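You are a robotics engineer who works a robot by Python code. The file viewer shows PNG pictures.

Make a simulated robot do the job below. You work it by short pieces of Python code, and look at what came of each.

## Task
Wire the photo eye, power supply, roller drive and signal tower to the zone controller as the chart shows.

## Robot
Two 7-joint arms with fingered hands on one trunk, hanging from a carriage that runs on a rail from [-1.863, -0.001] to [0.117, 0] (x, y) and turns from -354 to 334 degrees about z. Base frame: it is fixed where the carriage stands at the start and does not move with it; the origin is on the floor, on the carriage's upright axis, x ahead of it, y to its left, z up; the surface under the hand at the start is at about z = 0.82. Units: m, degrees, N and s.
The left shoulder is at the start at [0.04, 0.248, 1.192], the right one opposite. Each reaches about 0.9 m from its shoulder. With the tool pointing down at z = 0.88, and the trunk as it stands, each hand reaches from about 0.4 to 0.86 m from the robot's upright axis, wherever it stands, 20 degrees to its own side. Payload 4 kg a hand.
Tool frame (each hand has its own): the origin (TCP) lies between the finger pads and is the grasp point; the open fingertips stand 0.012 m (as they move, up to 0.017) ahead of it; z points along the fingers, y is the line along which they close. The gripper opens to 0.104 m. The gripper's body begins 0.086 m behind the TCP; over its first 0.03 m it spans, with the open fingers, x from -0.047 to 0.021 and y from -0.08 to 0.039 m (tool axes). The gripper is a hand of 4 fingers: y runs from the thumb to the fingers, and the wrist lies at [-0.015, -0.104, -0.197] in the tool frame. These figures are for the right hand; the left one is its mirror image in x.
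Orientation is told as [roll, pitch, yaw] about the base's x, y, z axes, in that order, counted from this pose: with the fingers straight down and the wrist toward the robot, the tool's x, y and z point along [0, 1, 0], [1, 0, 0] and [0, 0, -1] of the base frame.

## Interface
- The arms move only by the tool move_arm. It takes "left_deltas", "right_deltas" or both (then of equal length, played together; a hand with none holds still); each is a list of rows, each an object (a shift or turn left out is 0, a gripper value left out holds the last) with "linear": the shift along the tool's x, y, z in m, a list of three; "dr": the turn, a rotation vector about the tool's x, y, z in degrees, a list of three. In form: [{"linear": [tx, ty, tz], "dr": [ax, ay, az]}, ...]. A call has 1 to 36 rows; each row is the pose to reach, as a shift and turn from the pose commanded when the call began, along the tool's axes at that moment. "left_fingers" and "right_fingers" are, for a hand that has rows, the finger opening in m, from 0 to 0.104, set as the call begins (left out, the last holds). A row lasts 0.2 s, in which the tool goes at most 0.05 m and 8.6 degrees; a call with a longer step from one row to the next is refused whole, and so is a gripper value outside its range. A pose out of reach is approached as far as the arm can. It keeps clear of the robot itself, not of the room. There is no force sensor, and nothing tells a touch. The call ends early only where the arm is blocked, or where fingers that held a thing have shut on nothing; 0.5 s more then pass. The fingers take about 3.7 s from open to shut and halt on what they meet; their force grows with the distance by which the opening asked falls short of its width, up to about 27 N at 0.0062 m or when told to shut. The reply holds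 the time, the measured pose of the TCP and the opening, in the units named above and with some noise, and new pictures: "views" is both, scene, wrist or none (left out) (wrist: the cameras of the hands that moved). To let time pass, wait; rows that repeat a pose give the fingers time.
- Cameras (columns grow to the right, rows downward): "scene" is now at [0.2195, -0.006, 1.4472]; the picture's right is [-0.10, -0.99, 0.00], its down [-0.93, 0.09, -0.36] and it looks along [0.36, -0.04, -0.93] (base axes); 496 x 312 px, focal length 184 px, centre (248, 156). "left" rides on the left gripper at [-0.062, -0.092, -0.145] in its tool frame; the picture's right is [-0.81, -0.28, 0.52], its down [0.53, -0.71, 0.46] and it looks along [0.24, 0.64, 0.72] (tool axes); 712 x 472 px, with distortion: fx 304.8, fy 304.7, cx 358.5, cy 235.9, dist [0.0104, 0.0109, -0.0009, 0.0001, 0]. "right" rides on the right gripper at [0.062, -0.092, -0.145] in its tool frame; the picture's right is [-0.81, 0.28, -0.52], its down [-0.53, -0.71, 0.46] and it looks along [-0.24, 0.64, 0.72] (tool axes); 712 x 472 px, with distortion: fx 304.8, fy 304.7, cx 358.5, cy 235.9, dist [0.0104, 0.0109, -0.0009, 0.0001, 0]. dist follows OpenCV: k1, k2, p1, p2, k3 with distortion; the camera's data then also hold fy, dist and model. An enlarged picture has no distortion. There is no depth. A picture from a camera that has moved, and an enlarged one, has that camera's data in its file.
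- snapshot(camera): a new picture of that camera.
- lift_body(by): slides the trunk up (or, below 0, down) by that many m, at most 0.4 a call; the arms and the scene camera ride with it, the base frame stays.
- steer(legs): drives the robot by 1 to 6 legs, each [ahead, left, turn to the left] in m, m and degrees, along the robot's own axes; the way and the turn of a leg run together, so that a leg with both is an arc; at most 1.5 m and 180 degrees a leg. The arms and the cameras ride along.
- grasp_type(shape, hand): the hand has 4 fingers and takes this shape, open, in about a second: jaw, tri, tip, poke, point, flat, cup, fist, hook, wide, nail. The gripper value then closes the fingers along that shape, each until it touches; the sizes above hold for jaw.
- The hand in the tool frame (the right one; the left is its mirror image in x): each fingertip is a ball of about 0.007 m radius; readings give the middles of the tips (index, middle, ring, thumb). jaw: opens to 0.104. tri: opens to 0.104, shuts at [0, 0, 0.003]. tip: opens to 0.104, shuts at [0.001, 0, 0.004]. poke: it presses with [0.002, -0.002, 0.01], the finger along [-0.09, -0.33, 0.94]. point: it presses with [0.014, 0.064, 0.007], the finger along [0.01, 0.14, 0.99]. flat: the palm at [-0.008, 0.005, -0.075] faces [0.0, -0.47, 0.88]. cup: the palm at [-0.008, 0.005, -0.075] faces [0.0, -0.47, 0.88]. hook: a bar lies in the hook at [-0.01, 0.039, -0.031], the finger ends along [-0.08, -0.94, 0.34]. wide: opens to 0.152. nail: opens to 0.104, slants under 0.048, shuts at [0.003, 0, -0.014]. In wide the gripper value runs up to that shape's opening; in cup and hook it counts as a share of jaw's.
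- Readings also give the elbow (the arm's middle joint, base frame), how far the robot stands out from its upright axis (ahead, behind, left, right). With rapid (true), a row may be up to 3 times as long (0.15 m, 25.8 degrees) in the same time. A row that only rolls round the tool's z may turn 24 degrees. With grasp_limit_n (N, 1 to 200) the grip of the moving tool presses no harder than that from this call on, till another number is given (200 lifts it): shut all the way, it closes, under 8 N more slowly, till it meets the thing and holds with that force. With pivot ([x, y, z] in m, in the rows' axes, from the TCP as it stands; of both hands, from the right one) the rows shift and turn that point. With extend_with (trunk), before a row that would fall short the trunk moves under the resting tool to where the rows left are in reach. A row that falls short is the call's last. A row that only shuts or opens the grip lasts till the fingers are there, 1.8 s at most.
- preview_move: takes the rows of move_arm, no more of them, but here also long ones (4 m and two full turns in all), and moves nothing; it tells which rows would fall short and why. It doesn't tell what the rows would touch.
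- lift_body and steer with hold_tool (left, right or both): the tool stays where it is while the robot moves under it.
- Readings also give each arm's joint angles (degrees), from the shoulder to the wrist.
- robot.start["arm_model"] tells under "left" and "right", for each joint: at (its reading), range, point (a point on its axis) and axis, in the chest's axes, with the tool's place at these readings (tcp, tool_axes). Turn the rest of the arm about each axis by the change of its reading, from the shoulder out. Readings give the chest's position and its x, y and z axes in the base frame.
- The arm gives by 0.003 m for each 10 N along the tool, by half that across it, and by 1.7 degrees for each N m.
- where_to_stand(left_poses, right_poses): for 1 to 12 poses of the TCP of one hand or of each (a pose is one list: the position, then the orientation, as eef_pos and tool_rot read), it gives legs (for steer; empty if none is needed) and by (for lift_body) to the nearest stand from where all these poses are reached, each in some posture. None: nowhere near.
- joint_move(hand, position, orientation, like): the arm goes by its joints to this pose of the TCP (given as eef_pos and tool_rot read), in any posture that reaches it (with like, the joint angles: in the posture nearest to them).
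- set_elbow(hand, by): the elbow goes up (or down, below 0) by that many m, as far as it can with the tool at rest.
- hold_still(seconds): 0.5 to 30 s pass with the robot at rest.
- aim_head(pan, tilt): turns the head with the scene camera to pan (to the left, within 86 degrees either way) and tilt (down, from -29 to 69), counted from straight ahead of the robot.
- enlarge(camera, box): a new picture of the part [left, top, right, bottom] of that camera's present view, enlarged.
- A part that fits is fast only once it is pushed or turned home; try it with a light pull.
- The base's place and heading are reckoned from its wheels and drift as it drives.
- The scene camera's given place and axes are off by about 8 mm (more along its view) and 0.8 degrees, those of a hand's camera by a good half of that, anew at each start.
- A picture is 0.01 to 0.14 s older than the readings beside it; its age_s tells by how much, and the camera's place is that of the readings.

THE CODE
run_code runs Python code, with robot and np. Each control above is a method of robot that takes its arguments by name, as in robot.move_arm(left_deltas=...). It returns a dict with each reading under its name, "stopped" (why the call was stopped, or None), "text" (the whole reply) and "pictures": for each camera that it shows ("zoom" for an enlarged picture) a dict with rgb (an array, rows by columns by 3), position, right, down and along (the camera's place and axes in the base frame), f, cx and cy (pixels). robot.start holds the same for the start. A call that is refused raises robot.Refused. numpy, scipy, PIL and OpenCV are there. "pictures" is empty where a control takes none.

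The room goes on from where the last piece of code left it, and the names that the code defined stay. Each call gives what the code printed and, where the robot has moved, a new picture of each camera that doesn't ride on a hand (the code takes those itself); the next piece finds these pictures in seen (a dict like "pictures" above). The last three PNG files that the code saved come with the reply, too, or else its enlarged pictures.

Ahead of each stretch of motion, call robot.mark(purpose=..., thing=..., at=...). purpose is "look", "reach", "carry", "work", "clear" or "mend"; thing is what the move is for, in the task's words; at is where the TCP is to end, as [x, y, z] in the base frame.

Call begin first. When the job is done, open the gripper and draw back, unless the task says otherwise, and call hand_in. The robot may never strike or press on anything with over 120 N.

Request:
begin()

```text
The code runs in /workdir/runs/start0.
time_s: 0.0
left_eef_pos: [0.6048, 0.5029, 1.0872]
left_tool_rot: [-0.1, 0.0, 0.0]
left_finger_gap: 0.1036
left_shape: jaw
left_fingertips: [[-0.006, 0.0585, 0.0033], [0.011, 0.059, 0.0036], [0.0281, 0.0595, 0.0001], [-0.0001, -0.0588, 0.0024]]
left_joint angles: [48.7, 52.8, -9.6, 84.8, 53.5, -91.0, 1.6]
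left_elbow: [0.208, 0.5015, 1.0822]
right_eef_pos: [0.4297, -0.3131, 1.1548]
right_tool_rot: [0.2, -0.1, 0.0]
right_finger_gap: 0.1038
right_shape: jaw
right_fingertips: [[0.0057, 0.0578, 0.003], [-0.0113, 0.0584, 0.0042], [-0.0276, 0.0589, -0.0001], [0.0006, -0.0593, 0.0016]]
right_joint angles: [13.5, 124.6, 5.0, 131.0, 102.8, -53.7, 45.7]
right_elbow: [0.0265, -0.5145, 1.3817]
trunk travel left (down, up): [-0.314, 0.449]
robot x, y, heading: [0.002, -0.0012, 0.2]
stands out: [0.68, 0.094, 0.589, 0.597]
chest position: [-0.0006, -0.001, 1.1923]
chest axes: [[1.0, 0.0, 0.0], [0.0, 1.0, 0.0], [0.0, 0.0, 1.0]]
head pan, tilt: [-5.7, 68.8]
at 0 s; pictures: scene
```

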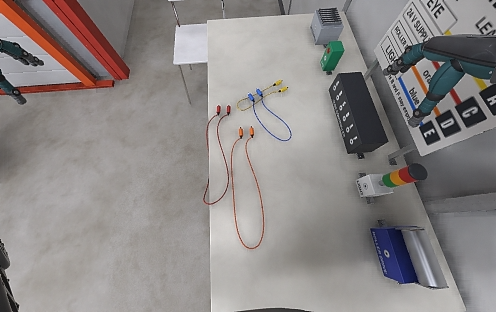

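```python
import json
print({k:v for k,v in robot.start.items() if k not in('pictures','text')})
p=robot.start['pictures']['scene']
print({k:v for k,v in p.items() if k!='rgb'})
from PIL import Image
r=robot.enlarge(camera='scene',box=[190,60,310,160])
print(r['text'])
print({k:(v if k!='rgb' else v.shape) for k,v in r['pictures']['zoom'].items()})
r=robot.enlarge(camera='scene',box=[300,0,496,160])
r=robot.enlarge(camera='scene',box=[320,150,470,312])
```

```text
{'stopped': None, 'time_s': 0.0, 'left_eef_pos': [0.6048, 0.5029, 1.0872], 'left_tool_rot': [-0.1, 0.0, 0.0], 'left_finger_gap': 0.1036, 'left_shape': 'jaw', 'left_fingertips': [[-0.006, 0.0585, 0.0033], [0.011, 0.059, 0.0036], [0.0281, 0.0595, 0.0001], [-0.0001, -0.0588, 0.0024]], 'left_joint angles': [48.7, 52.8, -9.6, 84.8, 53.5, -91.0, 1.6], 'left_elbow': [0.208, 0.5015, 1.0822], 'right_eef_pos': [0.4297, -0.3131, 1.1548], 'right_tool_rot': [0.2, -0.1, 0.0], 'right_finger_gap': 0.1038, 'right_shape': 'jaw', 'right_fingertips': [[0.0057, 0.0578, 0.003], [-0.0113, 0.0584, 0.0042], [-0.0276, 0.0589, -0.0001], [0.0006, -0.0593, 0.0016]], 'right_joint angles': [13.5, 124.6, 5.0, 131.0, 102.8, -53.7, 45.7], 'right_elbow': [0.0265, -0.5145, 1.3817], 'trunk travel left (down, up)': [-0.314, 0.449], 'robot x, y, heading': [0.002, -0.0012, 0.2], 'stands out': [0.68, 0.094, 0.589, 0.597], 'chest position': [-0.0006, -0.001, 1.1923], 'chest axes': [[1.0, 0.0, 0.0], [0.0, 1.0, 0.0], [0.0, 0.0, 1.0]], 'head pan, tilt': [-5.7, 68.8], 'arm_model': {'left': {'at': [48.75, 52.85, -9.55, 84.8, 53.47, -91.0, 1.59], 'range': [[-66.0, 170.0], [-23.0, 147.0], [-147.0, 147.0], [2.0, 144.0], [-164.0, 164.0], [-115.0, 115.0], [-172.0, 172.0]], 'point': [[0.04, 0.1765, 0.0], [0.04, 0.2483, 0.0], [0.0842, 0.3259, -0.0387], [0.2104, 0.5038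, -0.1091], [0.3108, 0.5254, -0.0539], [0.4991, 0.5188, 0.0932], [0.5322, 0.5188, 0.0493]], 'axis': [[0.0, -1.0, 0.0], [0.6594, 0.0, 0.7518], [-0.454, -0.797, 0.3982], [0.4814, -0.5956, -0.6431], [-0.7878, 0.0276, -0.6153], [-0.0221, -0.9996, -0.0165], [-0.6018, 0.0001, 0.7987]], 'slides': [False, False, False, False, False, False, False], 'tcp': [0.6035, 0.5038, -0.1041], 'tool_axes': [[-0.0001, 1.0, -0.0002], [1.0, 0.0001, -0.0001], [-0.0001, -0.0002, -1.0]]}, 'right': {'at': [13.52, 124.65, 5.05, 130.95, 102.76, -53.68, 45.67], 'range': [[-66.0, 170.0], [-23.0, 147.0], [-147.0, 147.0], [2.0, 144.0], [-164.0, 164.0], [-115.0, 115.0], [-172.0, 172.0]], 'point': [[0.04, -0.1765, 0.0], [0.04, -0.2483, 0.0], [0.027, -0.3283, 0.0538], [0.0261, -0.5137, 0.1887], [0.1329, -0.4669, 0.1927], [0.3255, -0.3289, 0.1608], [0.3586, -0.3289, 0.1169]], 'axis': [[0.0, -1.0, 0.0], [-0.9723, 0.0, -0.2338], [-0.1329, -0.8226, 0.5528], [-0.2771, 0.5664, 0.7762], [0.8058, 0.577, -0.1333], [0.5716, -0.699, 0.4297], [0.6019, 0.0013, -0.7986]], 'slides': [False, False, False, False, False, False, False], 'tcp': [0.4299, -0.3136, -0.0364], 'tool_axes': [[-0.0005, 1.0, 0.0013], [1.0, 0.0005, 0.0001], [0.0001, 0.0013, -1.0]]}}}
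{'position': array([ 0.2195, -0.006 ,  1.4472]), 'right': array([-0.0997, -0.995 ,  0.    ]), 'down': array([-0.9274,  0.0929, -0.3624]), 'along': array([ 0.3606, -0.0361, -0.932 ]), 'f': 183.6, 'cx': 248.0, 'cy': 156.0, 'age_s': 0.014}
3.12 times; it has an f, cx and cy of its own
{'position': array([ 0.2195, -0.006 ,  1.4472]), 'right': array([-0.0997, -0.995 ,  0.    ]), 'down': array([-0.9274,  0.0929, -0.3624]), 'along': array([ 0.3606, -0.0361, -0.932 ]), 'f': 572.9, 'cx': 241.8, 'cy': 299.5, 'age_s': 0.014, 'rgb': (312, 496, 3)}
at 0 s; pictures: 002_zoom.png, 003_zoom.png, 004_zoom.png
```

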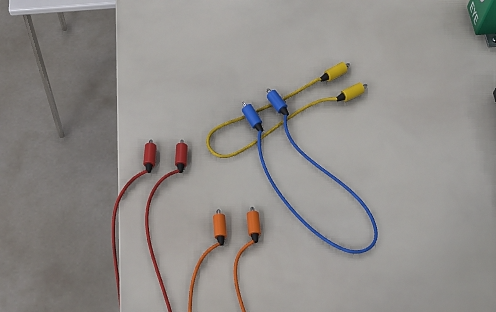

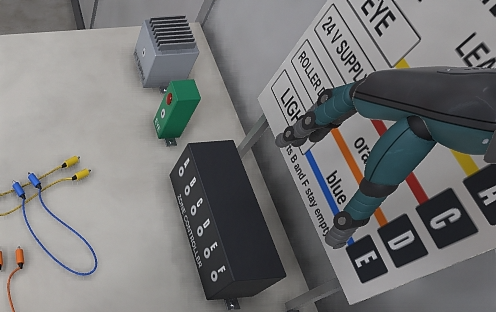

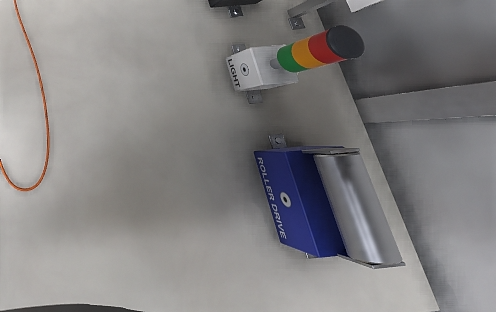

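```python
def save(p,name):
    Image.fromarray(np.asarray(p['rgb']).astype(np.uint8)).save(name)
r=robot.snapshot(camera='right'); save(r['pictures']['right'],'r.png'); pr0=r['pictures']['right']
print({k:v for k,v in pr0.items() if k!='rgb'})
r=robot.snapshot(camera='left'); save(r['pictures']['left'],'l.png'); pl0=r['pictures']['left']
print({k:v for k,v in pl0.items() if k!='rgb'})
r=robot.snapshot(camera='scene'); ps0=r['pictures']['scene']
Image.fromarray(ps0['rgb']).resize((1488,936),Image.LANCZOS).save('s.png')
```

```text
{'position': array([ 0.3393, -0.2522,  1.3005]), 'right': array([ 0.2759, -0.8109,  0.516 ]), 'down': array([-0.7126, -0.5328, -0.4565]), 'along': array([ 0.6451, -0.2418, -0.7248]), 'f': 304.8, 'cx': 358.5, 'cy': 235.9, 'fy': 304.7, 'dist': array([ 0.0104,  0.0109, -0.0009,  0.0001,  0.    ]), 'model': 'radial', 'age_s': 0.033}
{'position': array([0.5119, 0.4408, 1.2318]), 'right': array([-0.2752, -0.8109, -0.5164]), 'down': array([-0.7133,  0.5324, -0.4558]), 'along': array([ 0.6445,  0.2428, -0.725 ]), 'f': 304.8, 'cx': 358.5, 'cy': 235.9, 'fy': 304.7, 'dist': array([ 0.0104,  0.0109, -0.0009,  0.0001,  0.    ]), 'model': 'radial', 'age_s': 0.016}
at 0 s; pictures: r.png, l.png, s.png
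```

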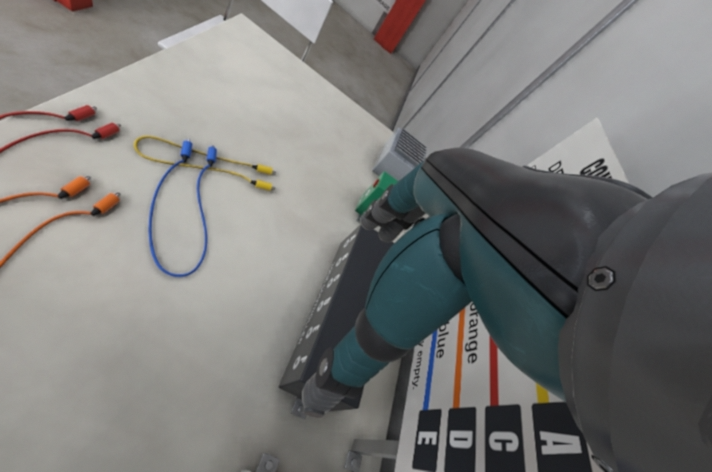

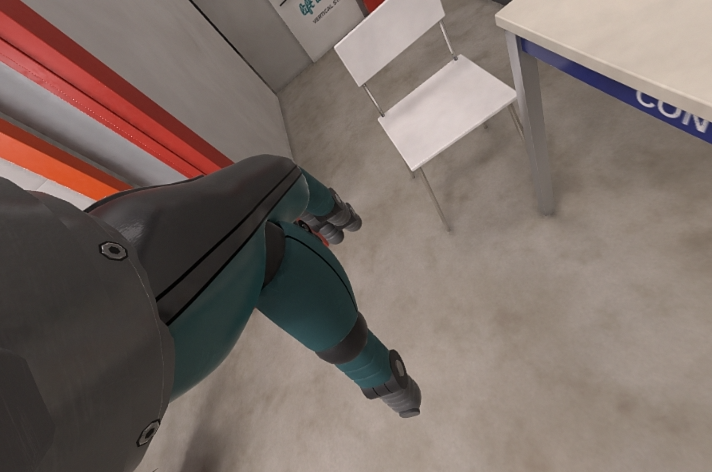

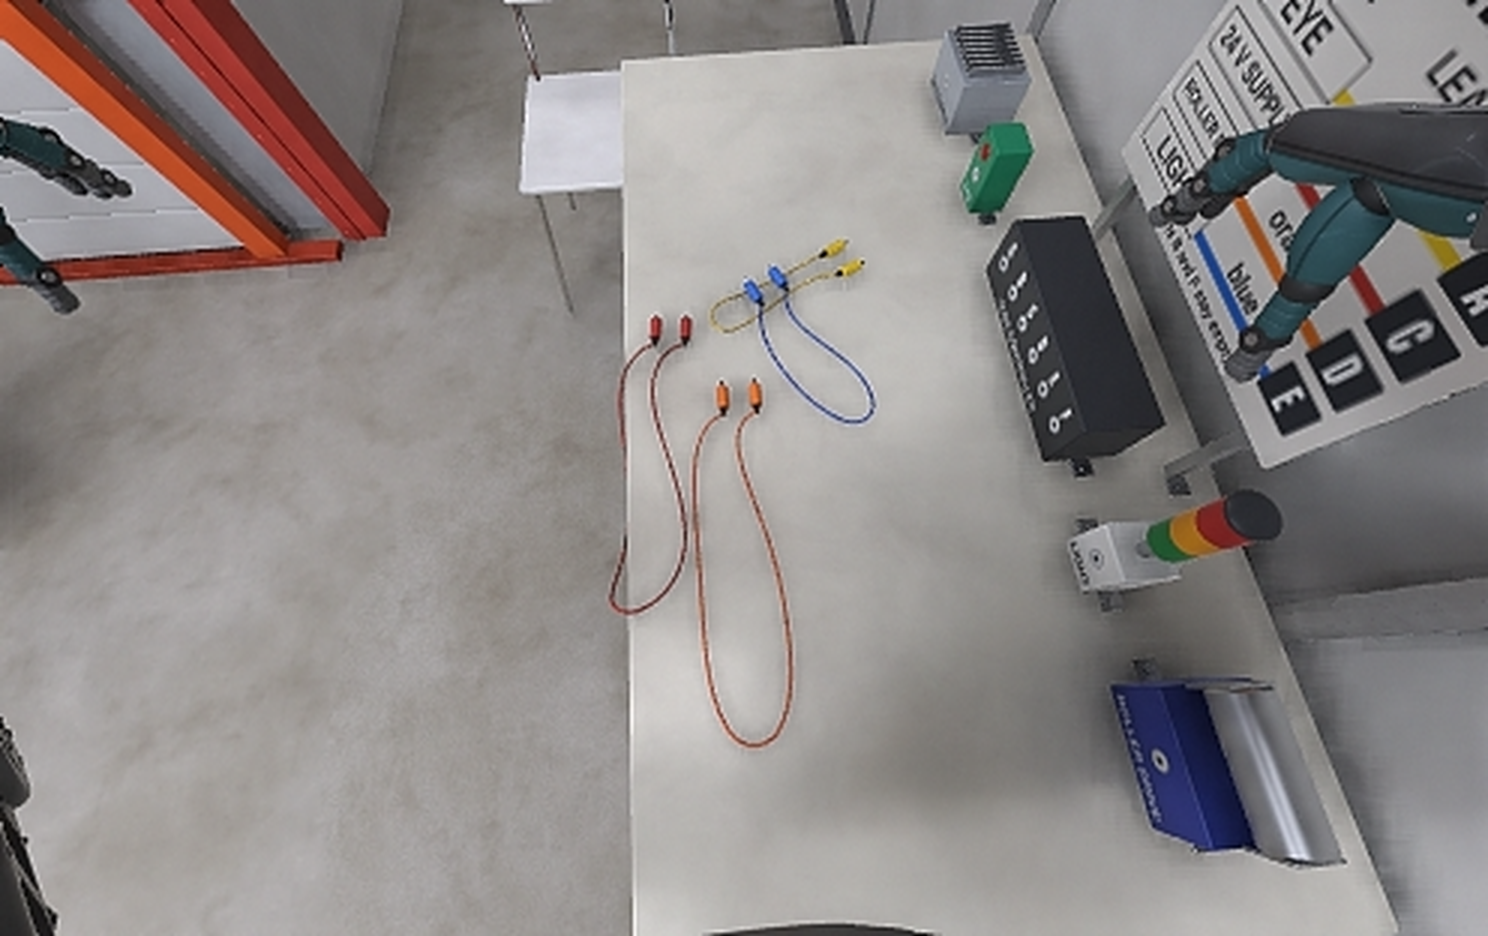

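```python
import cv2
np.set_printoptions(precision=4,suppress=True)
def ray(p,u,v):
    if 'dist' in p and p['dist'] is not None:
        K=np.array([[p['f'],0,p['cx']],[0,p.get('fy',p['f']),p['cy']],[0,0,1.]])
        x,y=cv2.undistortPoints(np.array([[[u,v]]],float),K,np.array(p['dist'],float))[0,0]
    else:
        x=(u-p['cx'])/p['f']; y=(v-p['cy'])/p['f']
    d=np.array(p['along'])+x*np.array(p['right'])+y*np.array(p['down'])
    return np.array(p['position']),d/np.linalg.norm(d)
def onz(p,u,v,z):
    o,d=ray(p,u,v); return o+d*(z-o[2])/d[2]
def proj(p,X):
    X=np.atleast_2d(X)-np.array(p['position'])
    c=np.stack([X@p['right'],X@p['down'],X@p['along']],1)
    x=c[:,0]/c[:,2]; y=c[:,1]/c[:,2]
    if 'dist' in p and p['dist'] is not None:
        k1,k2,p1,p2,k3=p['dist']; r2=x*x+y*y; f=1+k1*r2+k2*r2*r2+k3*r2**3
        x,y=x*f+2*p1*x*y+p2*(r2+2*x*x), y*f+p1*(r2+2*y*y)+2*p2*x*y
    return np.stack([p['cx']+p['f']*x,p['cy']+p.get('fy',p['f'])*y],1)
def tri(rays):
    A=np.zeros((3,3));b=np.zeros(3)
    for o,d in rays:
        M=np.eye(3)-np.outer(d,d);A+=M;b+=M@o
    X=np.linalg.solve(A,b)
    return X,[float(np.linalg.norm(np.cross(X-o,d))) for o,d in rays]
for n,(u,v) in dict(red1=(656,328),red2=(685,328),or1=(722,397),or2=(755,394),bl1=(752,291),bl2=(777,276),y1=(836,248),y2=(852,267),corner=(622,61),edge=(633,930),farcorner=(1035,35),back=(1395,930),ctl_foot=(1082,468),ctl_c=(1044,461),ctl_c2=(987,265),light=(1086,592),light2=(1068,541),roller=(1112,686),roller2=(1150,827),eye=(968,210),sup=(945,133)).items():
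    print(n,onz(ps0,u/3,v/3,0.825))
for n,a,b in [('red1',(656,328),(82,113)),('red2',(685,328),(107,131)),('or1',(722,397),(77,186)),('or2',(755,394),(107,204)),('y1',(836,248),(265,170)),('y2',(852,267),(264,185)),('corner',(622,61),(241,14))]:
    print(n,tri([ray(ps0,a[0]/3,a[1]/3),ray(pr0,*b)]))
r=robot.enlarge(camera='scene',box=[320,70,400,160])
r=robot.enlarge(camera='scene',box=[300,0,370,80])
r=robot.enlarge(camera='right',box=[40,80,300,240])
```

```text
red1 [0.6731 0.0675 0.825 ]
red2 [0.6692 0.0287 0.825 ]
or1 [ 0.5598 -0.0119  0.825 ]
or2 [ 0.5599 -0.0542  0.825 ]
bl1 [ 0.7209 -0.0673  0.825 ]
bl2 [ 0.743  -0.1049  0.825 ]
y1 [ 0.7841 -0.1952  0.825 ]
y2 [ 0.7481 -0.2122  0.825 ]
corner [1.2199 0.1023 0.825 ]
edge [0.0195 0.116  0.825 ]
farcorner [ 1.2166 -0.6164  0.825 ]
back [-0.0499 -0.577   0.825 ]
ctl_foot [ 0.4194 -0.4377  0.825 ]
ctl_c [ 0.4329 -0.3946  0.825 ]
ctl_c2 [ 0.7326 -0.4029  0.825 ]
light [ 0.2747 -0.3946  0.825 ]
light2 [ 0.3332 -0.3927  0.825 ]
roller [ 0.1772 -0.3902  0.825 ]
roller2 [ 0.0505 -0.3836  0.825 ]
eye [ 0.8353 -0.4013  0.825 ]
sup [ 0.9962 -0.4045  0.825 ]
red1 (array([0.6555, 0.0649, 0.8419]), [0.004225730295173372, 0.004225730295173423])
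red2 (array([0.6521, 0.0273, 0.8409]), [0.004523446470956977, 0.004523446470956578])
or1 (array([ 0.5511, -0.012 ,  0.8378]), [0.001519194110054383, 0.0015191941100543222])
or2 (array([ 0.548 , -0.0532,  0.8417]), [0.002438922295777875, 0.002438922295777892])
y1 (array([ 0.7463, -0.1836,  0.8601]), [0.00437501577053878, 0.004375015770538663])
y2 (array([ 0.7109, -0.1989,  0.8633]), [0.0035846769828650478, 0.0035846769828649914])
corner (array([1.1706, 0.0992, 0.8435]), [0.010431042122986997, 0.010431042122986858])
at 0 s; pictures: 008_zoom.png, 009_zoom.png, 010_zoom.png
```

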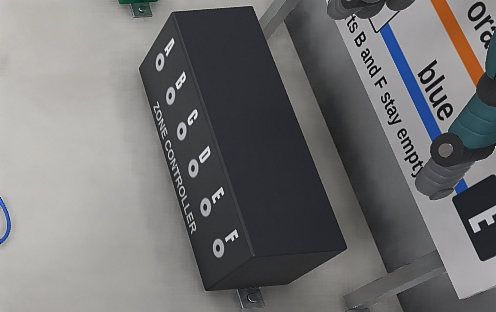

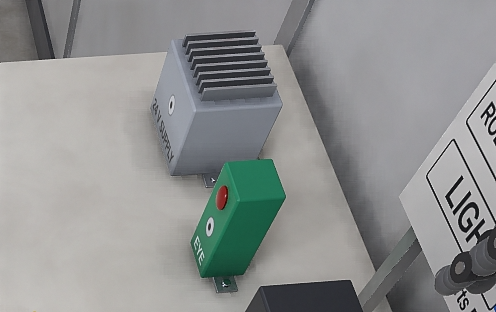

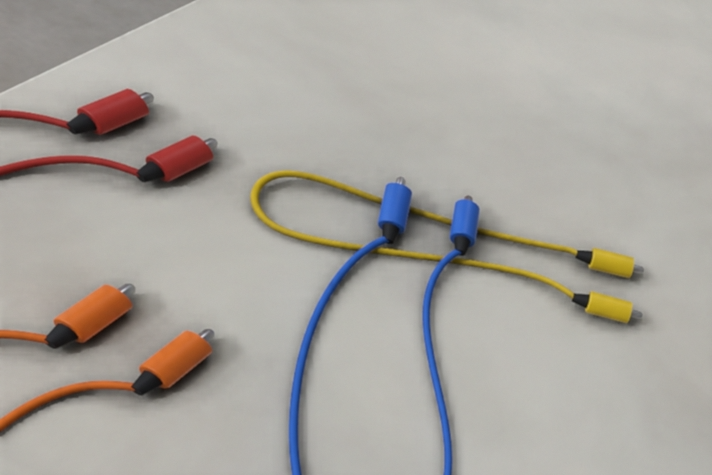

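```python
def zoom(cam,u,v,k=6):
    W,H=(496,312) if cam=='scene' else (712,472)
    w,h=W/k,H/k
    u=min(max(u,w/2),W-w/2); v=min(max(v,h/2),H-h/2)
    r=robot.enlarge(camera=cam,box=[int(round(u-w/2)),int(round(v-h/2)),int(round(u+w/2)),int(round(v+h/2))])
    return r['pictures']['zoom']
def sheet(ps,name,cols=2,s=1):
    ims=[np.asarray(p['rgb'] if isinstance(p,dict) else p).astype(np.uint8) for p in ps]
    h=max(i.shape[0] for i in ims); w=max(i.shape[1] for i in ims)
    rows=(len(ims)+cols-1)//cols
    S=np.zeros((rows*h,cols*w,3),np.uint8)
    for k,i in enumerate(ims):
        S[(k//cols)*h:(k//cols)*h+i.shape[0],(k%cols)*w:(k%cols)*w+i.shape[1]]=i
    im=Image.fromarray(S)
    if s!=1: im=im.resize((int(im.width*s),int(im.height*s)),Image.LANCZOS)
    im.save(name)
Z0={}
for n,(u,v) in dict(red=(224,110),orange=(246,132),blue=(255,95),yellow=(281,86),sup=(325,25),eye=(330,57),AC=(345,95),DF=(352,132),light=(370,187),roller=(390,253),tower=(405,175),post=(395,155)).items():
    Z0[n]=zoom('scene',u,v)
sheet([Z0[k] for k in('red','orange','blue','yellow')],'a.png',2,1.5)
sheet([Z0[k] for k in('sup','eye','AC','DF','light','roller')],'b.png',3,1)
ZR0={}
for n,(u,v) in dict(red=(94,122),orange=(92,195),blue=(199,153),yellow=(264,178)).items():
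    ZR0[n]=zoom('right',u,v)
sheet([ZR0[k] for k in('red','orange','blue','yellow')],'c.png',2,1)
```

```text
at 0 s; pictures: a.png, b.png, c.png
```

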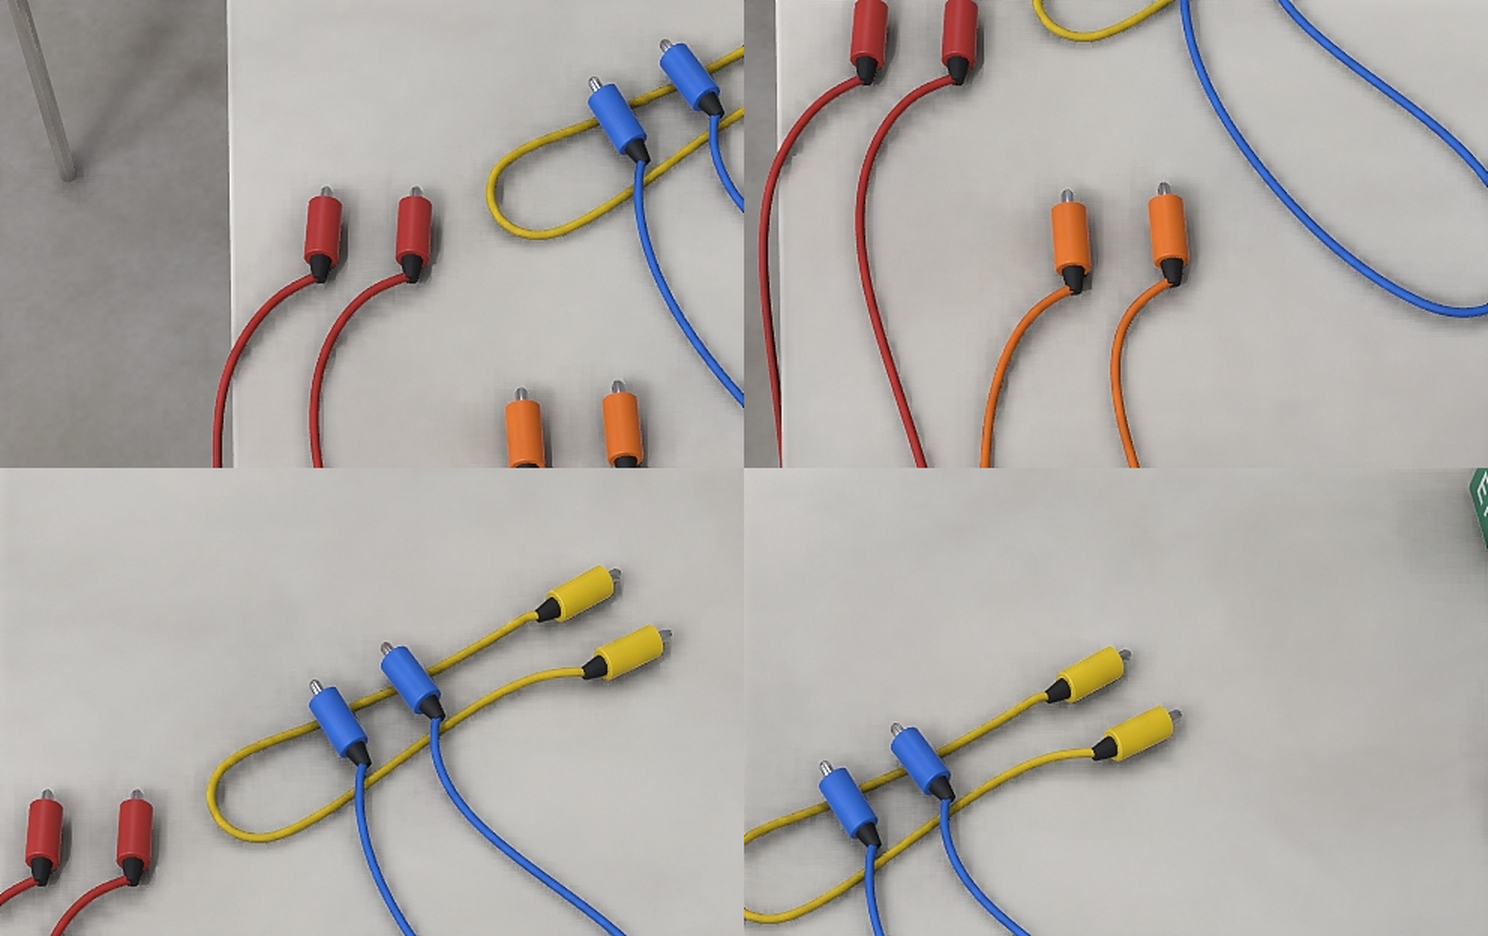

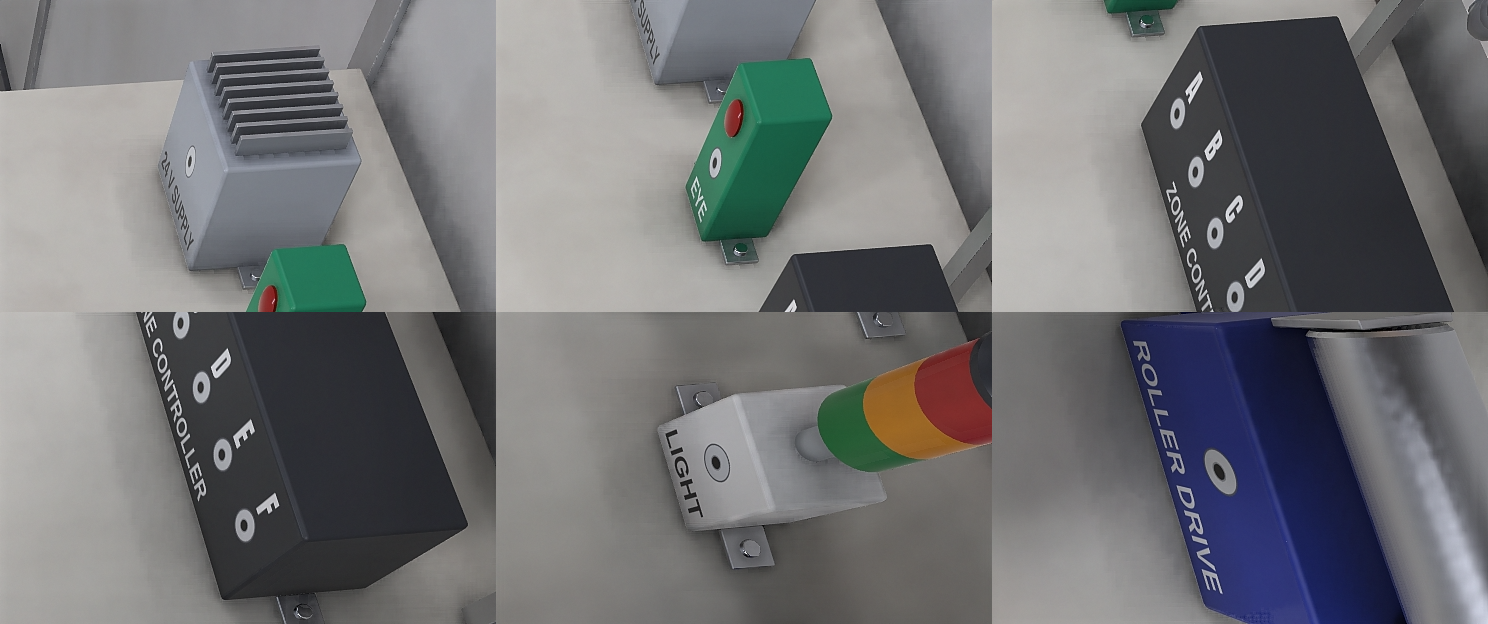

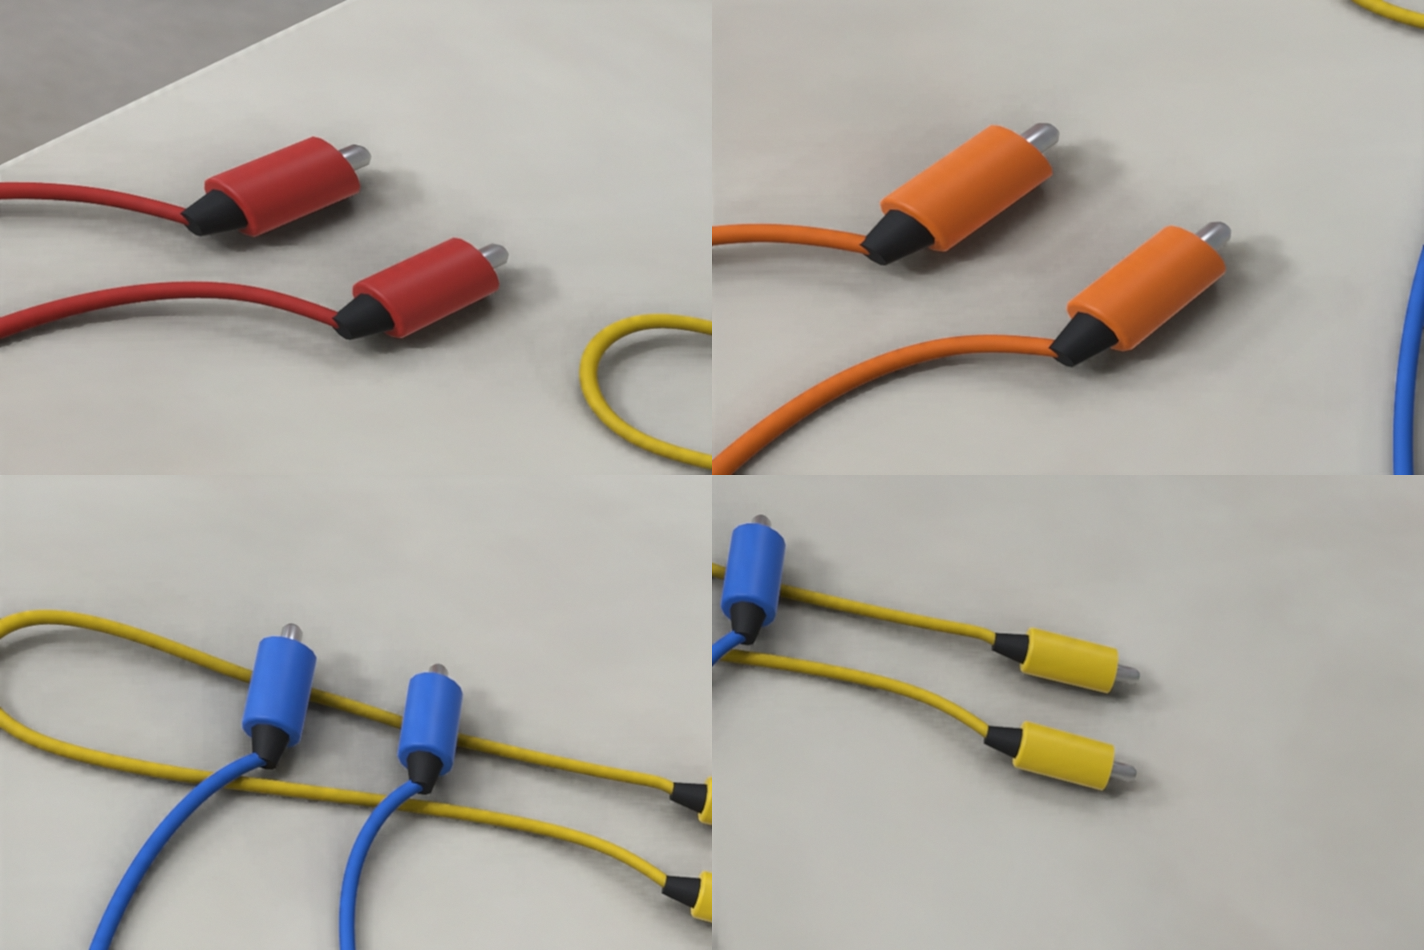

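```python
def ony(p,u,v,y):
    o,d=ray(p,u,v); return o+d*(y-o[1])/d[1]
ZT=0.82
for n,uv in [('sup',(189,270)),('sup',(158,170)),('eye',(702-496,241)),('eye',(686-496,188)),('AC',(1142-992,127)),('DF',(223,600-312)),('light',(658-496,427-312)),('light',(689-496,531-312)),('roller',(1121-992,321-312)),('roller',(1204-992,607-312))]:
    print('foot',n,onz(Z0[n],*uv,ZT))
socks_px=dict(sup=('sup',190,161),eye=('eye',715-496,162),A=('AC',1177-992,113),B=('AC',1196-992,172),C=('AC',1215-992,233),D=('DF',201,387-312),E=('DF',222,454-312),F=('DF',244.5,525-312),light=('light',716-496,463-312),roller=('roller',1220-992,472-312))
def yface(x): return -0.397-0.022*(x-0.4)
for k,(n,u,v) in socks_px.items():
    X=ony(Z0[n],u,v,-0.4); X=ony(Z0[n],u,v,yface(X[0])); print(k,X)
for n,uv in [('sup',(228,168)),('sup',(238,138)),('eye',(758-496,124)),('AC',(1201-992,26)),('DF',(304,541-312)),('light',(738-496,395-312)),('roller',(1218-992,324-312))]:
    X=ony(Z0[n],*uv,-0.4); X=ony(Z0[n],*uv,yface(X[0])); print('top',n,X)
print('tower top',ony(ps0,1253/3,515/3,-0.428))
print('post',onz(ps0,1178/3,485/3,ZT))
yc=onz(ps0,1178/3,485/3,ZT)[1]+0.012
print('chart corners',ony(ps0,1262/3,468/3,yc),ony(ps0,1124/3,150/3,yc),ony(pr0,597,118,yc))
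print('roller top',ony(ps0,1290/3,860/3,-0.43), ony(ps0,1250/3,760/3,-0.425))
from scipy.spatial.transform import Rotation as Rot
AM=robot.start['arm_model']
R0=np.array([[0,1,0],[1,0,0],[0,0,-1.]]).T
def rpy2R(r): return Rot.from_euler('xyz',r,degrees=True).as_matrix()@R0
def R2rpy(R): return Rot.from_matrix(R@R0.T).as_euler('xyz',degrees=True)
def fk(side,q):
    m=AM[side]; T=np.eye(4); pts=[]
    for i in range(7):
        a=np.array(m['axis'][i]);a/=np.linalg.norm(a);pt=np.array(m['point'][i])
        pts.append((T@np.r_[pt,1])[:3])
        R=Rot.from_rotvec(a*np.radians(q[i]-m['at'][i])).as_matrix()
        S=np.eye(4);S[:3,:3]=R;S[:3,3]=pt-R@pt;T=T@S
    return (T@np.r_[m['tcp'],1])[:3],T[:3,:3]@np.array(m['tool_axes']).T,np.array(pts)
for e in (2,10,20,30,40):
    q=np.array(AM['left']['at']);q[3]=e; _,_,P=fk('left',q); print(e,np.linalg.norm(P[5]-P[1]))
poses=[[1.03,-0.38,0.87,0,0,0],[0.85,-0.38,0.87,0,0,0],[0.6,-0.38,0.87,0,0,0],[0.67,0.06,0.835,0,0,90],[0.72,-0.07,0.835,0,0,110],[0.77,-0.2,0.835,0,0,25],[0.56,-0.02,0.835,0,0,85],[0.3,-0.37,0.87,0,0,0],[0.11,-0.37,0.87,0,0,0]]
for pz in poses:
    print(pz,robot.where_to_stand(left_poses=[pz])['text'])
print(robot.where_to_stand(left_poses=poses)['text'])
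```

```text
foot sup [ 0.9978 -0.4073  0.82  ]
foot sup [ 1.1157 -0.4087  0.82  ]
foot eye [ 0.8334 -0.4042  0.82  ]
foot eye [ 0.8863 -0.4051  0.82  ]
foot AC [ 0.7272 -0.4021  0.82  ]
foot DF [ 0.4334 -0.3967  0.82  ]
foot light [ 0.3348 -0.3948  0.82  ]
foot light [ 0.275  -0.3935  0.82  ]
foot roller [ 0.1776 -0.3918  0.82  ]
foot roller [ 0.0478 -0.3881  0.82  ]
sup [ 1.0679 -0.4112  0.8588]
eye [ 0.8672 -0.407   0.8593]
A [ 0.7046 -0.4036  0.8592]
B [ 0.6557 -0.4026  0.8598]
C [ 0.608  -0.4015  0.8597]
D [ 0.5604 -0.4005  0.8597]
E [ 0.5129 -0.3995  0.8597]
F [ 0.465  -0.3985  0.86  ]
light [ 0.3051 -0.3949  0.8599]
roller [ 0.1111 -0.3906  0.8611]
top sup [ 1.0005 -0.4098  0.8985]
top sup [ 1.0021 -0.4098  0.9187]
top eye [ 0.8369 -0.4064  0.9146]
top AC [ 0.7302 -0.4041  0.9085]
top DF [ 0.4337 -0.3978  0.9047]
top light [ 0.3336 -0.3956  0.8938]
top roller [ 0.1766 -0.3921  0.8923]
tower top [ 0.3038 -0.428   1.0184]
post [ 0.388  -0.5494  0.82  ]
chart corners [ 0.3654 -0.5374  0.9375] [ 0.7859 -0.5374  0.9523] [ 0.8242 -0.5374  1.2348]
roller top [ 0.0429 -0.43    0.9196] [ 0.116  -0.425   0.9244]
2 0.6769286403508958
10 0.6787511415696694
20 0.6763868929360902
30 0.6688831650167141
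40 0.6562973474028677
[1.03, -0.38, 0.87, 0, 0, 0] legs: None
by: None
[0.85, -0.38, 0.87, 0, 0, 0] legs: [[0.1135, 0.0, 0.0], [0.0, 0.0, -90.0]]
by: 0.0
[0.6, -0.38, 0.87, 0, 0, 0] legs: [[0.0, 0.0, -60.0]]
by: 0.0
[0.67, 0.06, 0.835, 0, 0, 90] legs: [[0.1135, 0.0, 0.0], [0.0, 0.0, -15.0]]
by: 0.0
[0.72, -0.07, 0.835, 0, 0, 110] legs: [[0.0747, 0.0, 0.0], [0.0, 0.0, -60.0]]
by: 0.0
[0.77, -0.2, 0.835, 0, 0, 25] legs: [[0.0, 0.0, -60.0]]
by: -0.1
[0.56, -0.02, 0.835, 0, 0, 85] legs: [[0.1135, 0.0, 0.0]]
by: -0.1
[0.3, -0.37, 0.87, 0, 0, 0] legs: [[0.0, 0.0, -30.0]]
by: -0.1
[0.11, -0.37, 0.87, 0, 0, 0] legs: [[0.0, 0.0, -60.0]]
by: 0.0
legs: None
by: None
at 0 s; pictures: scene
```

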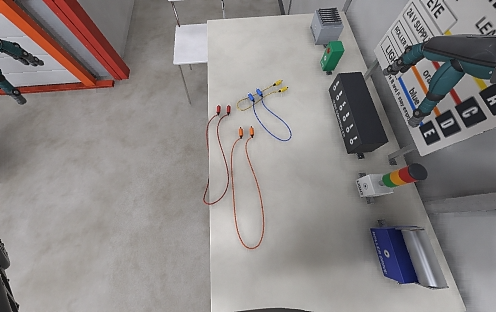

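```python
from scipy.optimize import least_squares
def _rot(a,t):
    K=np.array([[0,-a[2],a[1]],[a[2],0,-a[0]],[-a[1],a[0],0]]);return np.eye(3)+np.sin(t)*K+(1-np.cos(t))*K@K
_M={s:dict(ax=np.array(AM[s]['axis'])/np.linalg.norm(AM[s]['axis'],axis=1)[:,None],pt=np.array(AM[s]['point']),at=np.array(AM[s]['at']),tcp=np.array(AM[s]['tcp']),R=np.array(AM[s]['tool_axes']).T,rg=np.array(AM[s]['range'])) for s in('left','right')}
def fk(side,q,jac=False):
    m=_M[side];R=np.eye(3);t=np.zeros(3);P=[];A=[]
    for i in range(7):
        P.append(R@m['pt'][i]+t);A.append(R@m['ax'][i])
        S=_rot(m['ax'][i],np.radians(q[i]-m['at'][i])); t=t+R@(m['pt'][i]-S@m['pt'][i]);R=R@S
    p=R@m['tcp']+t;P=np.array(P);A=np.array(A)
    if jac: return p,R@m['R'],P,np.vstack([np.cross(A,p-P).T,A.T])
    return p,R@m['R'],P
def ik(side,p,R,q0,it=120):
    m=_M[side];q=np.array(q0,float);lo,hi=m['rg'].T
    for k in range(it):
        pp,RR,P,J=fk(side,q,True)
        e=np.r_[p-pp,0.3*Rot.from_matrix(R@RR.T).as_rotvec()];J=J*np.array([1,1,1,.3,.3,.3])[:,None]
        Ji=J.T@np.linalg.inv(J@J.T+1e-4*np.eye(6))
        g=np.exp(-(q-lo)/15)-np.exp(-(hi-q)/15)
        dq=Ji@e+((np.eye(7)-np.linalg.pinv(J)@J)@g*0.3 if k<it-10 else 0)
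        dq*=min(1,0.2/(np.abs(dq).max()+1e-9)); q=np.clip(q+np.degrees(dq),lo,hi)
    return q,np.linalg.norm(e),min((q-lo).min(),(hi-q).min()),P
def Rz(d): return Rot.from_euler('z',d,degrees=True).as_matrix()
def plugR(phi,theta=8,pitch=0):
    # left tool axes for a plug pointing at azimuth phi; theta: fingers lean toward the pin; pitch: turn about the plug's axis (fingers forward)
    return Rz(phi+90)@Rot.from_euler('y',-pitch,degrees=True).as_matrix()@Rot.from_euler('x',-theta,degrees=True).as_matrix()@R0
print(plugR(-90,8,15))
T=dict(E=([0.513,-0.38,0.865],-90,0),light=([0.305,-0.375,0.865],-90,0),roller=([0.11,-0.37,0.865],-90,0),A=([0.705,-0.38,0.865],-90,0),eye=([0.867,-0.39,0.865],-90,0),sup=([1.068,-0.39,0.865],-90,18),yel=([0.77,-0.2,0.833],-65,0),blue=([0.72,-0.07,0.835],20,0),org=([0.56,-0.02,0.833],-3,0),red=([0.67,0.06,0.833],-7,0))
for hd,h in [(-60,0.1),(-75,0.15),(-90,0.0),(-90,0.15),(-90,0.25),(-100,0.0),(-100,0.2)]:
    print('heading',hd,'lift',h)
    C=np.array([0.115,0,1.192+h]);Rc=Rz(hd);qE=None
    for k,(p,phi,pit) in T.items():
        q,e,mg,P=ik('left',Rc.T@(np.array(p)-C),Rc.T@plugR(phi,8,pit),_M['left']['at'] if qE is None else qE)
        if k=='E': qE=q
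        print('  ',k,np.round(q),'err %.3f margin %.0f'%(e,mg),'elbow',np.round(Rc@P[3]+C,2))
```

```text
[[ 0.036   0.9659  0.2563]
 [ 0.9903  0.     -0.1392]
 [-0.1344  0.2588 -0.9565]]
heading -60 lift 0.1
   E [ 14.   5. -30.  98. -26. -99.  86.] err 0.000 margin 16 elbow [0.42 0.01 0.98]
   light [   5.  -13.  -45.   94.  -45. -106.   96.] err 0.000 margin 9 elbow [ 0.29 -0.    0.98]
   roller [  11.  -23.  -67.   71.  -36. -115.  120.] err 0.058 margin 0 elbow [ 0.25 -0.05  1.01]
   A [ 30.  28. -33.  83.   2. -85.  88.] err 0.000 margin 30 elbow [0.55 0.01 1.05]
   eye [ 47.  26. -30.  47.   7. -64.  73.] err 0.000 margin 45 elbow [ 0.58 -0.05  1.11]
   sup [ 58.  22.  24.  13. -53. -29.  64.] err 0.098 margin 11 elbow [ 0.61 -0.08  1.19]
   yel [  5.  24.  -2.  95. -12. -90.  89.] err 0.000 margin 25 elbow [0.49 0.11 1.  ]
   blue [  32.  -19.   56.   89.  -73. -104.  116.] err 0.000 margin 4 elbow [ 0.37 -0.11  1.03]
   org [ -17.  -18.   15.  123.  -50. -114.  116.] err 0.000 margin 1 elbow [0.24 0.1  0.99]
   red [ -12.  -10.   34.  119.  -40. -105.  100.] err 0.000 margin 10 elbow [0.3  0.11 0.97]
heading -75 lift 0.15
   E [ -0.  11. -16. 104. -27. -94.  91.] err 0.000 margin 21 elbow [0.42 0.01 1.02]
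   light [  -3.   -8.  -34.   99.  -47. -103.  102.] err 0.000 margin 12 elbow [0.31 0.   1.02]
   roller [   7.  -22.  -54.   74.  -42. -113.  125.] err 0.000 margin 1 elbow [ 0.24 -0.06  1.05]
   A [  7.  33. -10.  91.  -3. -82.  89.] err 0.000 margin 33 elbow [0.55 0.01 1.07]
   eye [ 22.  37.  -7.  61.   5. -64.  75.] err 0.000 margin 51 elbow [ 0.59 -0.05  1.11]
   sup [ 46.  29.  46.  21. -62. -24.  64.] err 0.064 margin 19 elbow [ 0.61 -0.13  1.19]
   yel [-15.  27.  15.  98.  -8. -84.  96.] err 0.000 margin 31 elbow [0.5  0.11 1.06]
   blue [  62.  -11.  111.   92. -100.  -68.  111.] err 0.000 margin 12 elbow [ 0.4  -0.25  1.18]
   org [ -29.  -13.   25.  123.  -31. -111.  130.] err 0.000 margin 4 elbow [0.27 0.14 1.05]
   red [ -29.   -5.   42.  117.  -20. -102.  117.] err 0.000 margin 13 elbow [0.32 0.16 1.05]
heading -90 lift 0.0
   E [  51.   78.  -74.  132.   42. -106.  147.] err 0.000 margin 9 elbow [ 0.67 -0.12  1.14]
   light [  75.   40. -100.  127.   62. -115.  172.] err 0.052 margin 0 elbow [ 0.55 -0.3   1.12]
   roller [ 131.  -23. -139.  101.  132.  -64.  172.] err 0.039 margin 0 elbow [ 0.22 -0.27  1.37]
   A [ 43.  99. -69. 118.  45. -76. 128.] err 0.000 margin 26 elbow [ 0.69 -0.03  1.21]
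   eye [ 44.  98. -70.  90.  53. -59. 106.] err 0.000 margin 49 elbow [ 0.69 -0.04  1.21]
   sup [ 44.  79. -67.  44.  40. -40.  91.] err 0.000 margin 42 elbow [ 0.68 -0.11  1.14]
   yel [ 57. 117. -98. 123.  44. -71. 145.] err 0.000 margin 21 elbow [0.67 0.06 1.25]
   blue [-37. 138. -54. 115. 146. -39. 169.] err 0.000 margin 3 elbow [ 0.6  -0.19  1.36]
   org [ 107.  147. -141.  144.   39. -115.  172.] err 0.084 margin 0 elbow [0.56 0.2  1.09]
   red [  71.  147. -123.  138.   52.  -85.  172.] err 0.025 margin 0 elbow [0.56 0.21 1.26]
heading -90 lift 0.15
   E [-15.  11.   1. 115. -26. -94.  92.] err 0.000 margin 21 elbow [0.43 0.01 1.03]
   light [ -12.   -7.  -22.  110.  -49. -103.  102.] err 0.000 margin 12 elbow [ 0.31 -0.    1.02]
   roller [  -1.  -20.  -39.   85.  -52. -113.  122.] err 0.000 margin 2 elbow [ 0.23 -0.06  1.04]
   A [-16.  30.  17. 102.  -3. -81.  87.] err 0.000 margin 34 elbow [0.53 0.01 1.07]
   eye [ -5.  40.  23.  74.   7. -65.  73.] err 0.000 margin 50 elbow [ 0.58 -0.05  1.1 ]
   sup [ 36.  48.  45.   9. -52. -20.  72.] err 0.033 margin 7 elbow [ 0.6  -0.17  1.16]
   yel [-28.  14.  39. 105.  -9. -79.  89.] err 0.000 margin 36 elbow [0.46 0.08 1.06]
   blue [ 56.   2. 118.  97. -90. -68. 102.] err 0.000 margin 25 elbow [ 0.4  -0.3   1.15]
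   org [ -43.  -12.   34.  127.  -14. -109.  142.] err 0.000 margin 6 elbow [0.31 0.16 1.09]
   red [-42.  -9.  54. 117.  -7. -98. 124.] err 0.000 margin 14 elbow [0.33 0.17 1.09]
heading -90 lift 0.25
   E [-13.  21. -10.  99. -20. -85. 110.] err 0.000 margin 30 elbow [ 0.48 -0.    1.14]
   light [ -8.   1. -26.  93. -39. -96. 119.] err 0.000 margin 19 elbow [ 0.36 -0.02  1.12]
   roller [   8.  -13.  -47.   67.  -33. -106.  140.] err 0.000 margin 9 elbow [ 0.27 -0.1   1.14]
   A [-13.  38.  -0.  85.  -1. -68. 103.] err 0.000 margin 47 elbow [ 0.56 -0.01  1.19]
   eye [  2.  45.   0.  53.  11. -49.  87.] err 0.000 margin 51 elbow [ 0.59 -0.08  1.21]
   sup [ 30.  45.  57.   5. -85. -16. 100.] err 0.088 margin 3 elbow [ 0.6  -0.16  1.25]
   yel [-28.  21.  27.  86.  -9. -67. 105.] err 0.000 margin 38 elbow [0.49 0.07 1.17]
   blue [ 34.   0. 107.  79. -73. -76. 116.] err 0.000 margin 23 elbow [ 0.39 -0.21  1.17]
   org [-38.  -9.  31. 108. -14. -97. 149.] err 0.000 margin 14 elbow [0.33 0.14 1.17]
   red [-39.  -5.  47.  99.  -9. -86. 132.] err 0.000 margin 18 elbow [0.36 0.15 1.18]
heading -100 lift 0.0
   E [ -42.   74.   18.  139.   34. -109.  142.] err 0.000 margin 5 elbow [ 0.67 -0.1   1.11]
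   light [  70.   52.  -96.  135.   61. -115.  172.] err 0.084 margin 0 elbow [ 0.55 -0.33  1.11]
   roller [ 135.  -23. -145.  109.  138.  -59.  172.] err 0.054 margin 0 elbow [ 0.17 -0.28  1.37]
   A [-30.  31.  44. 122.   9. -99.  79.] err 0.000 margin 16 elbow [ 0.56 -0.    0.95]
   eye [-18.  38.  55.  94.  11. -85.  59.] err 0.000 margin 30 elbow [ 0.58 -0.06  0.96]
   sup [-10.  58.  46.  49.   6. -48.  60.] err 0.000 margin 47 elbow [ 0.63 -0.13  1.04]
   yel [-21.   3.  69. 125.  -8. -95.  62.] err 0.000 margin 19 elbow [0.42 0.01 0.89]
   blue [ -66.   27.   63.  117.   56. -115.  172.] err 0.071 margin 0 elbow [0.56 0.13 1.07]
   org [ -55.  -18.   52.  144.    3. -115.  138.] err 0.047 margin 0 elbow [0.32 0.18 1.  ]
   red [ 42.   8. 126. 136. -53. -72.  35.] err 0.000 margin 8 elbow [ 0.38 -0.29  0.95]
heading -100 lift 0.2
   E [-26.  16.   6. 113. -20. -89. 105.] err 0.000 margin 26 elbow [0.46 0.01 1.1 ]
   light [ -17.   -2.  -15.  109.  -44. -100.  112.] err 0.000 margin 15 elbow [ 0.35 -0.01  1.07]
   roller [  -3.  -16.  -32.   85.  -48. -110.  129.] err 0.000 margin 5 elbow [ 0.25 -0.07  1.08]
   A [-26.  22.  29.  99.  -5. -72.  87.] err 0.000 margin 40 elbow [ 0.51 -0.    1.12]
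   eye [-16.  35.  38.  69.   6. -57.  72.] err 0.000 margin 50 elbow [ 0.56 -0.07  1.14]
   sup [ 16.  54.  50.   6. -36. -15.  73.] err 0.053 margin 4 elbow [ 0.6  -0.18  1.21]
   yel [-33.   7.  48.  98.  -9. -69.  91.] err 0.000 margin 30 elbow [0.44 0.06 1.11]
   blue [ 36.   7. 119.  89. -73. -76. 105.] err 0.000 margin 28 elbow [ 0.39 -0.27  1.12]
   org [-49. -14.  38. 118.  -6. -99. 150.] err 0.000 margin 9 elbow [0.33 0.15 1.16]
   red [-46. -13.  58. 107.  -2. -87. 128.] err 0.000 margin 10 elbow [0.34 0.14 1.16]
at 0 s; pictures: none, as the robot has not moved
```

```python
print('wall floor line',onz(ps0,835/3,0,0),onz(ps0,848/3,42/3,0),onz(pr0,418,68,0),onz(pr0,395,128,0))
print('red machine',onz(ps0,388/3,232/3,0),onz(ps0,340/3,255/3,0),onz(ps0,0,295/3,0))
robot.mark(purpose='look',thing='chart',at=[0.43,-0.313,1.155])
r=robot.aim_head(pan=-75,tilt=45)
print(r['text'])
ps1=r['pictures']['scene']
Image.fromarray(ps1['rgb']).resize((1488,936),Image.LANCZOS).save('s.png')
```

```text
wall floor line [ 2.8448 -0.654   0.    ] [ 2.5712 -0.6629  0.    ] [ 4.1184 -0.625   0.    ] [ 2.7482 -0.6421  0.    ]
red machine [1.7518 1.0508 0.    ] [1.6676 1.1962 0.    ] [1.6108 2.2558 0.    ]
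time_s: 1.8
left_eef_pos: [0.6048, 0.5029, 1.0872]
left_tool_rot: [-0.1, 0.0, 0.0]
left_finger_gap: 0.1036
left_shape: jaw
left_fingertips: [[-0.006, 0.0585, 0.0033], [0.011, 0.059, 0.0036], [0.0281, 0.0595, 0.0001], [-0.0001, -0.0588, 0.0024]]
left_joint angles: [48.7, 52.8, -9.6, 84.8, 53.5, -91.0, 1.6]
left_elbow: [0.208, 0.5015, 1.0822]
right_eef_pos: [0.4297, -0.3131, 1.1548]
right_tool_rot: [0.2, -0.1, 0.0]
right_finger_gap: 0.1038
right_shape: jaw
right_fingertips: [[0.0057, 0.0578, 0.003], [-0.0113, 0.0584, 0.0042], [-0.0276, 0.0589, -0.0001], [0.0006, -0.0593, 0.0016]]
right_joint angles: [13.5, 124.7, 5.0, 131.0, 102.8, -53.7, 45.7]
right_elbow: [0.0265, -0.5145, 1.3817]
trunk travel left (down, up): [-0.314, 0.449]
robot x, y, heading: [0.002, -0.0012, 0.2]
stands out: [0.68, 0.094, 0.589, 0.597]
chest position: [-0.0006, -0.001, 1.1923]
chest axes: [[1.0, 0.0, 0.0], [0.0, 1.0, 0.0], [0.0, 0.0, 1.0]]
head pan, tilt: [-74.9, 44.9]
at 2 s; pictures: scene, s.png
```

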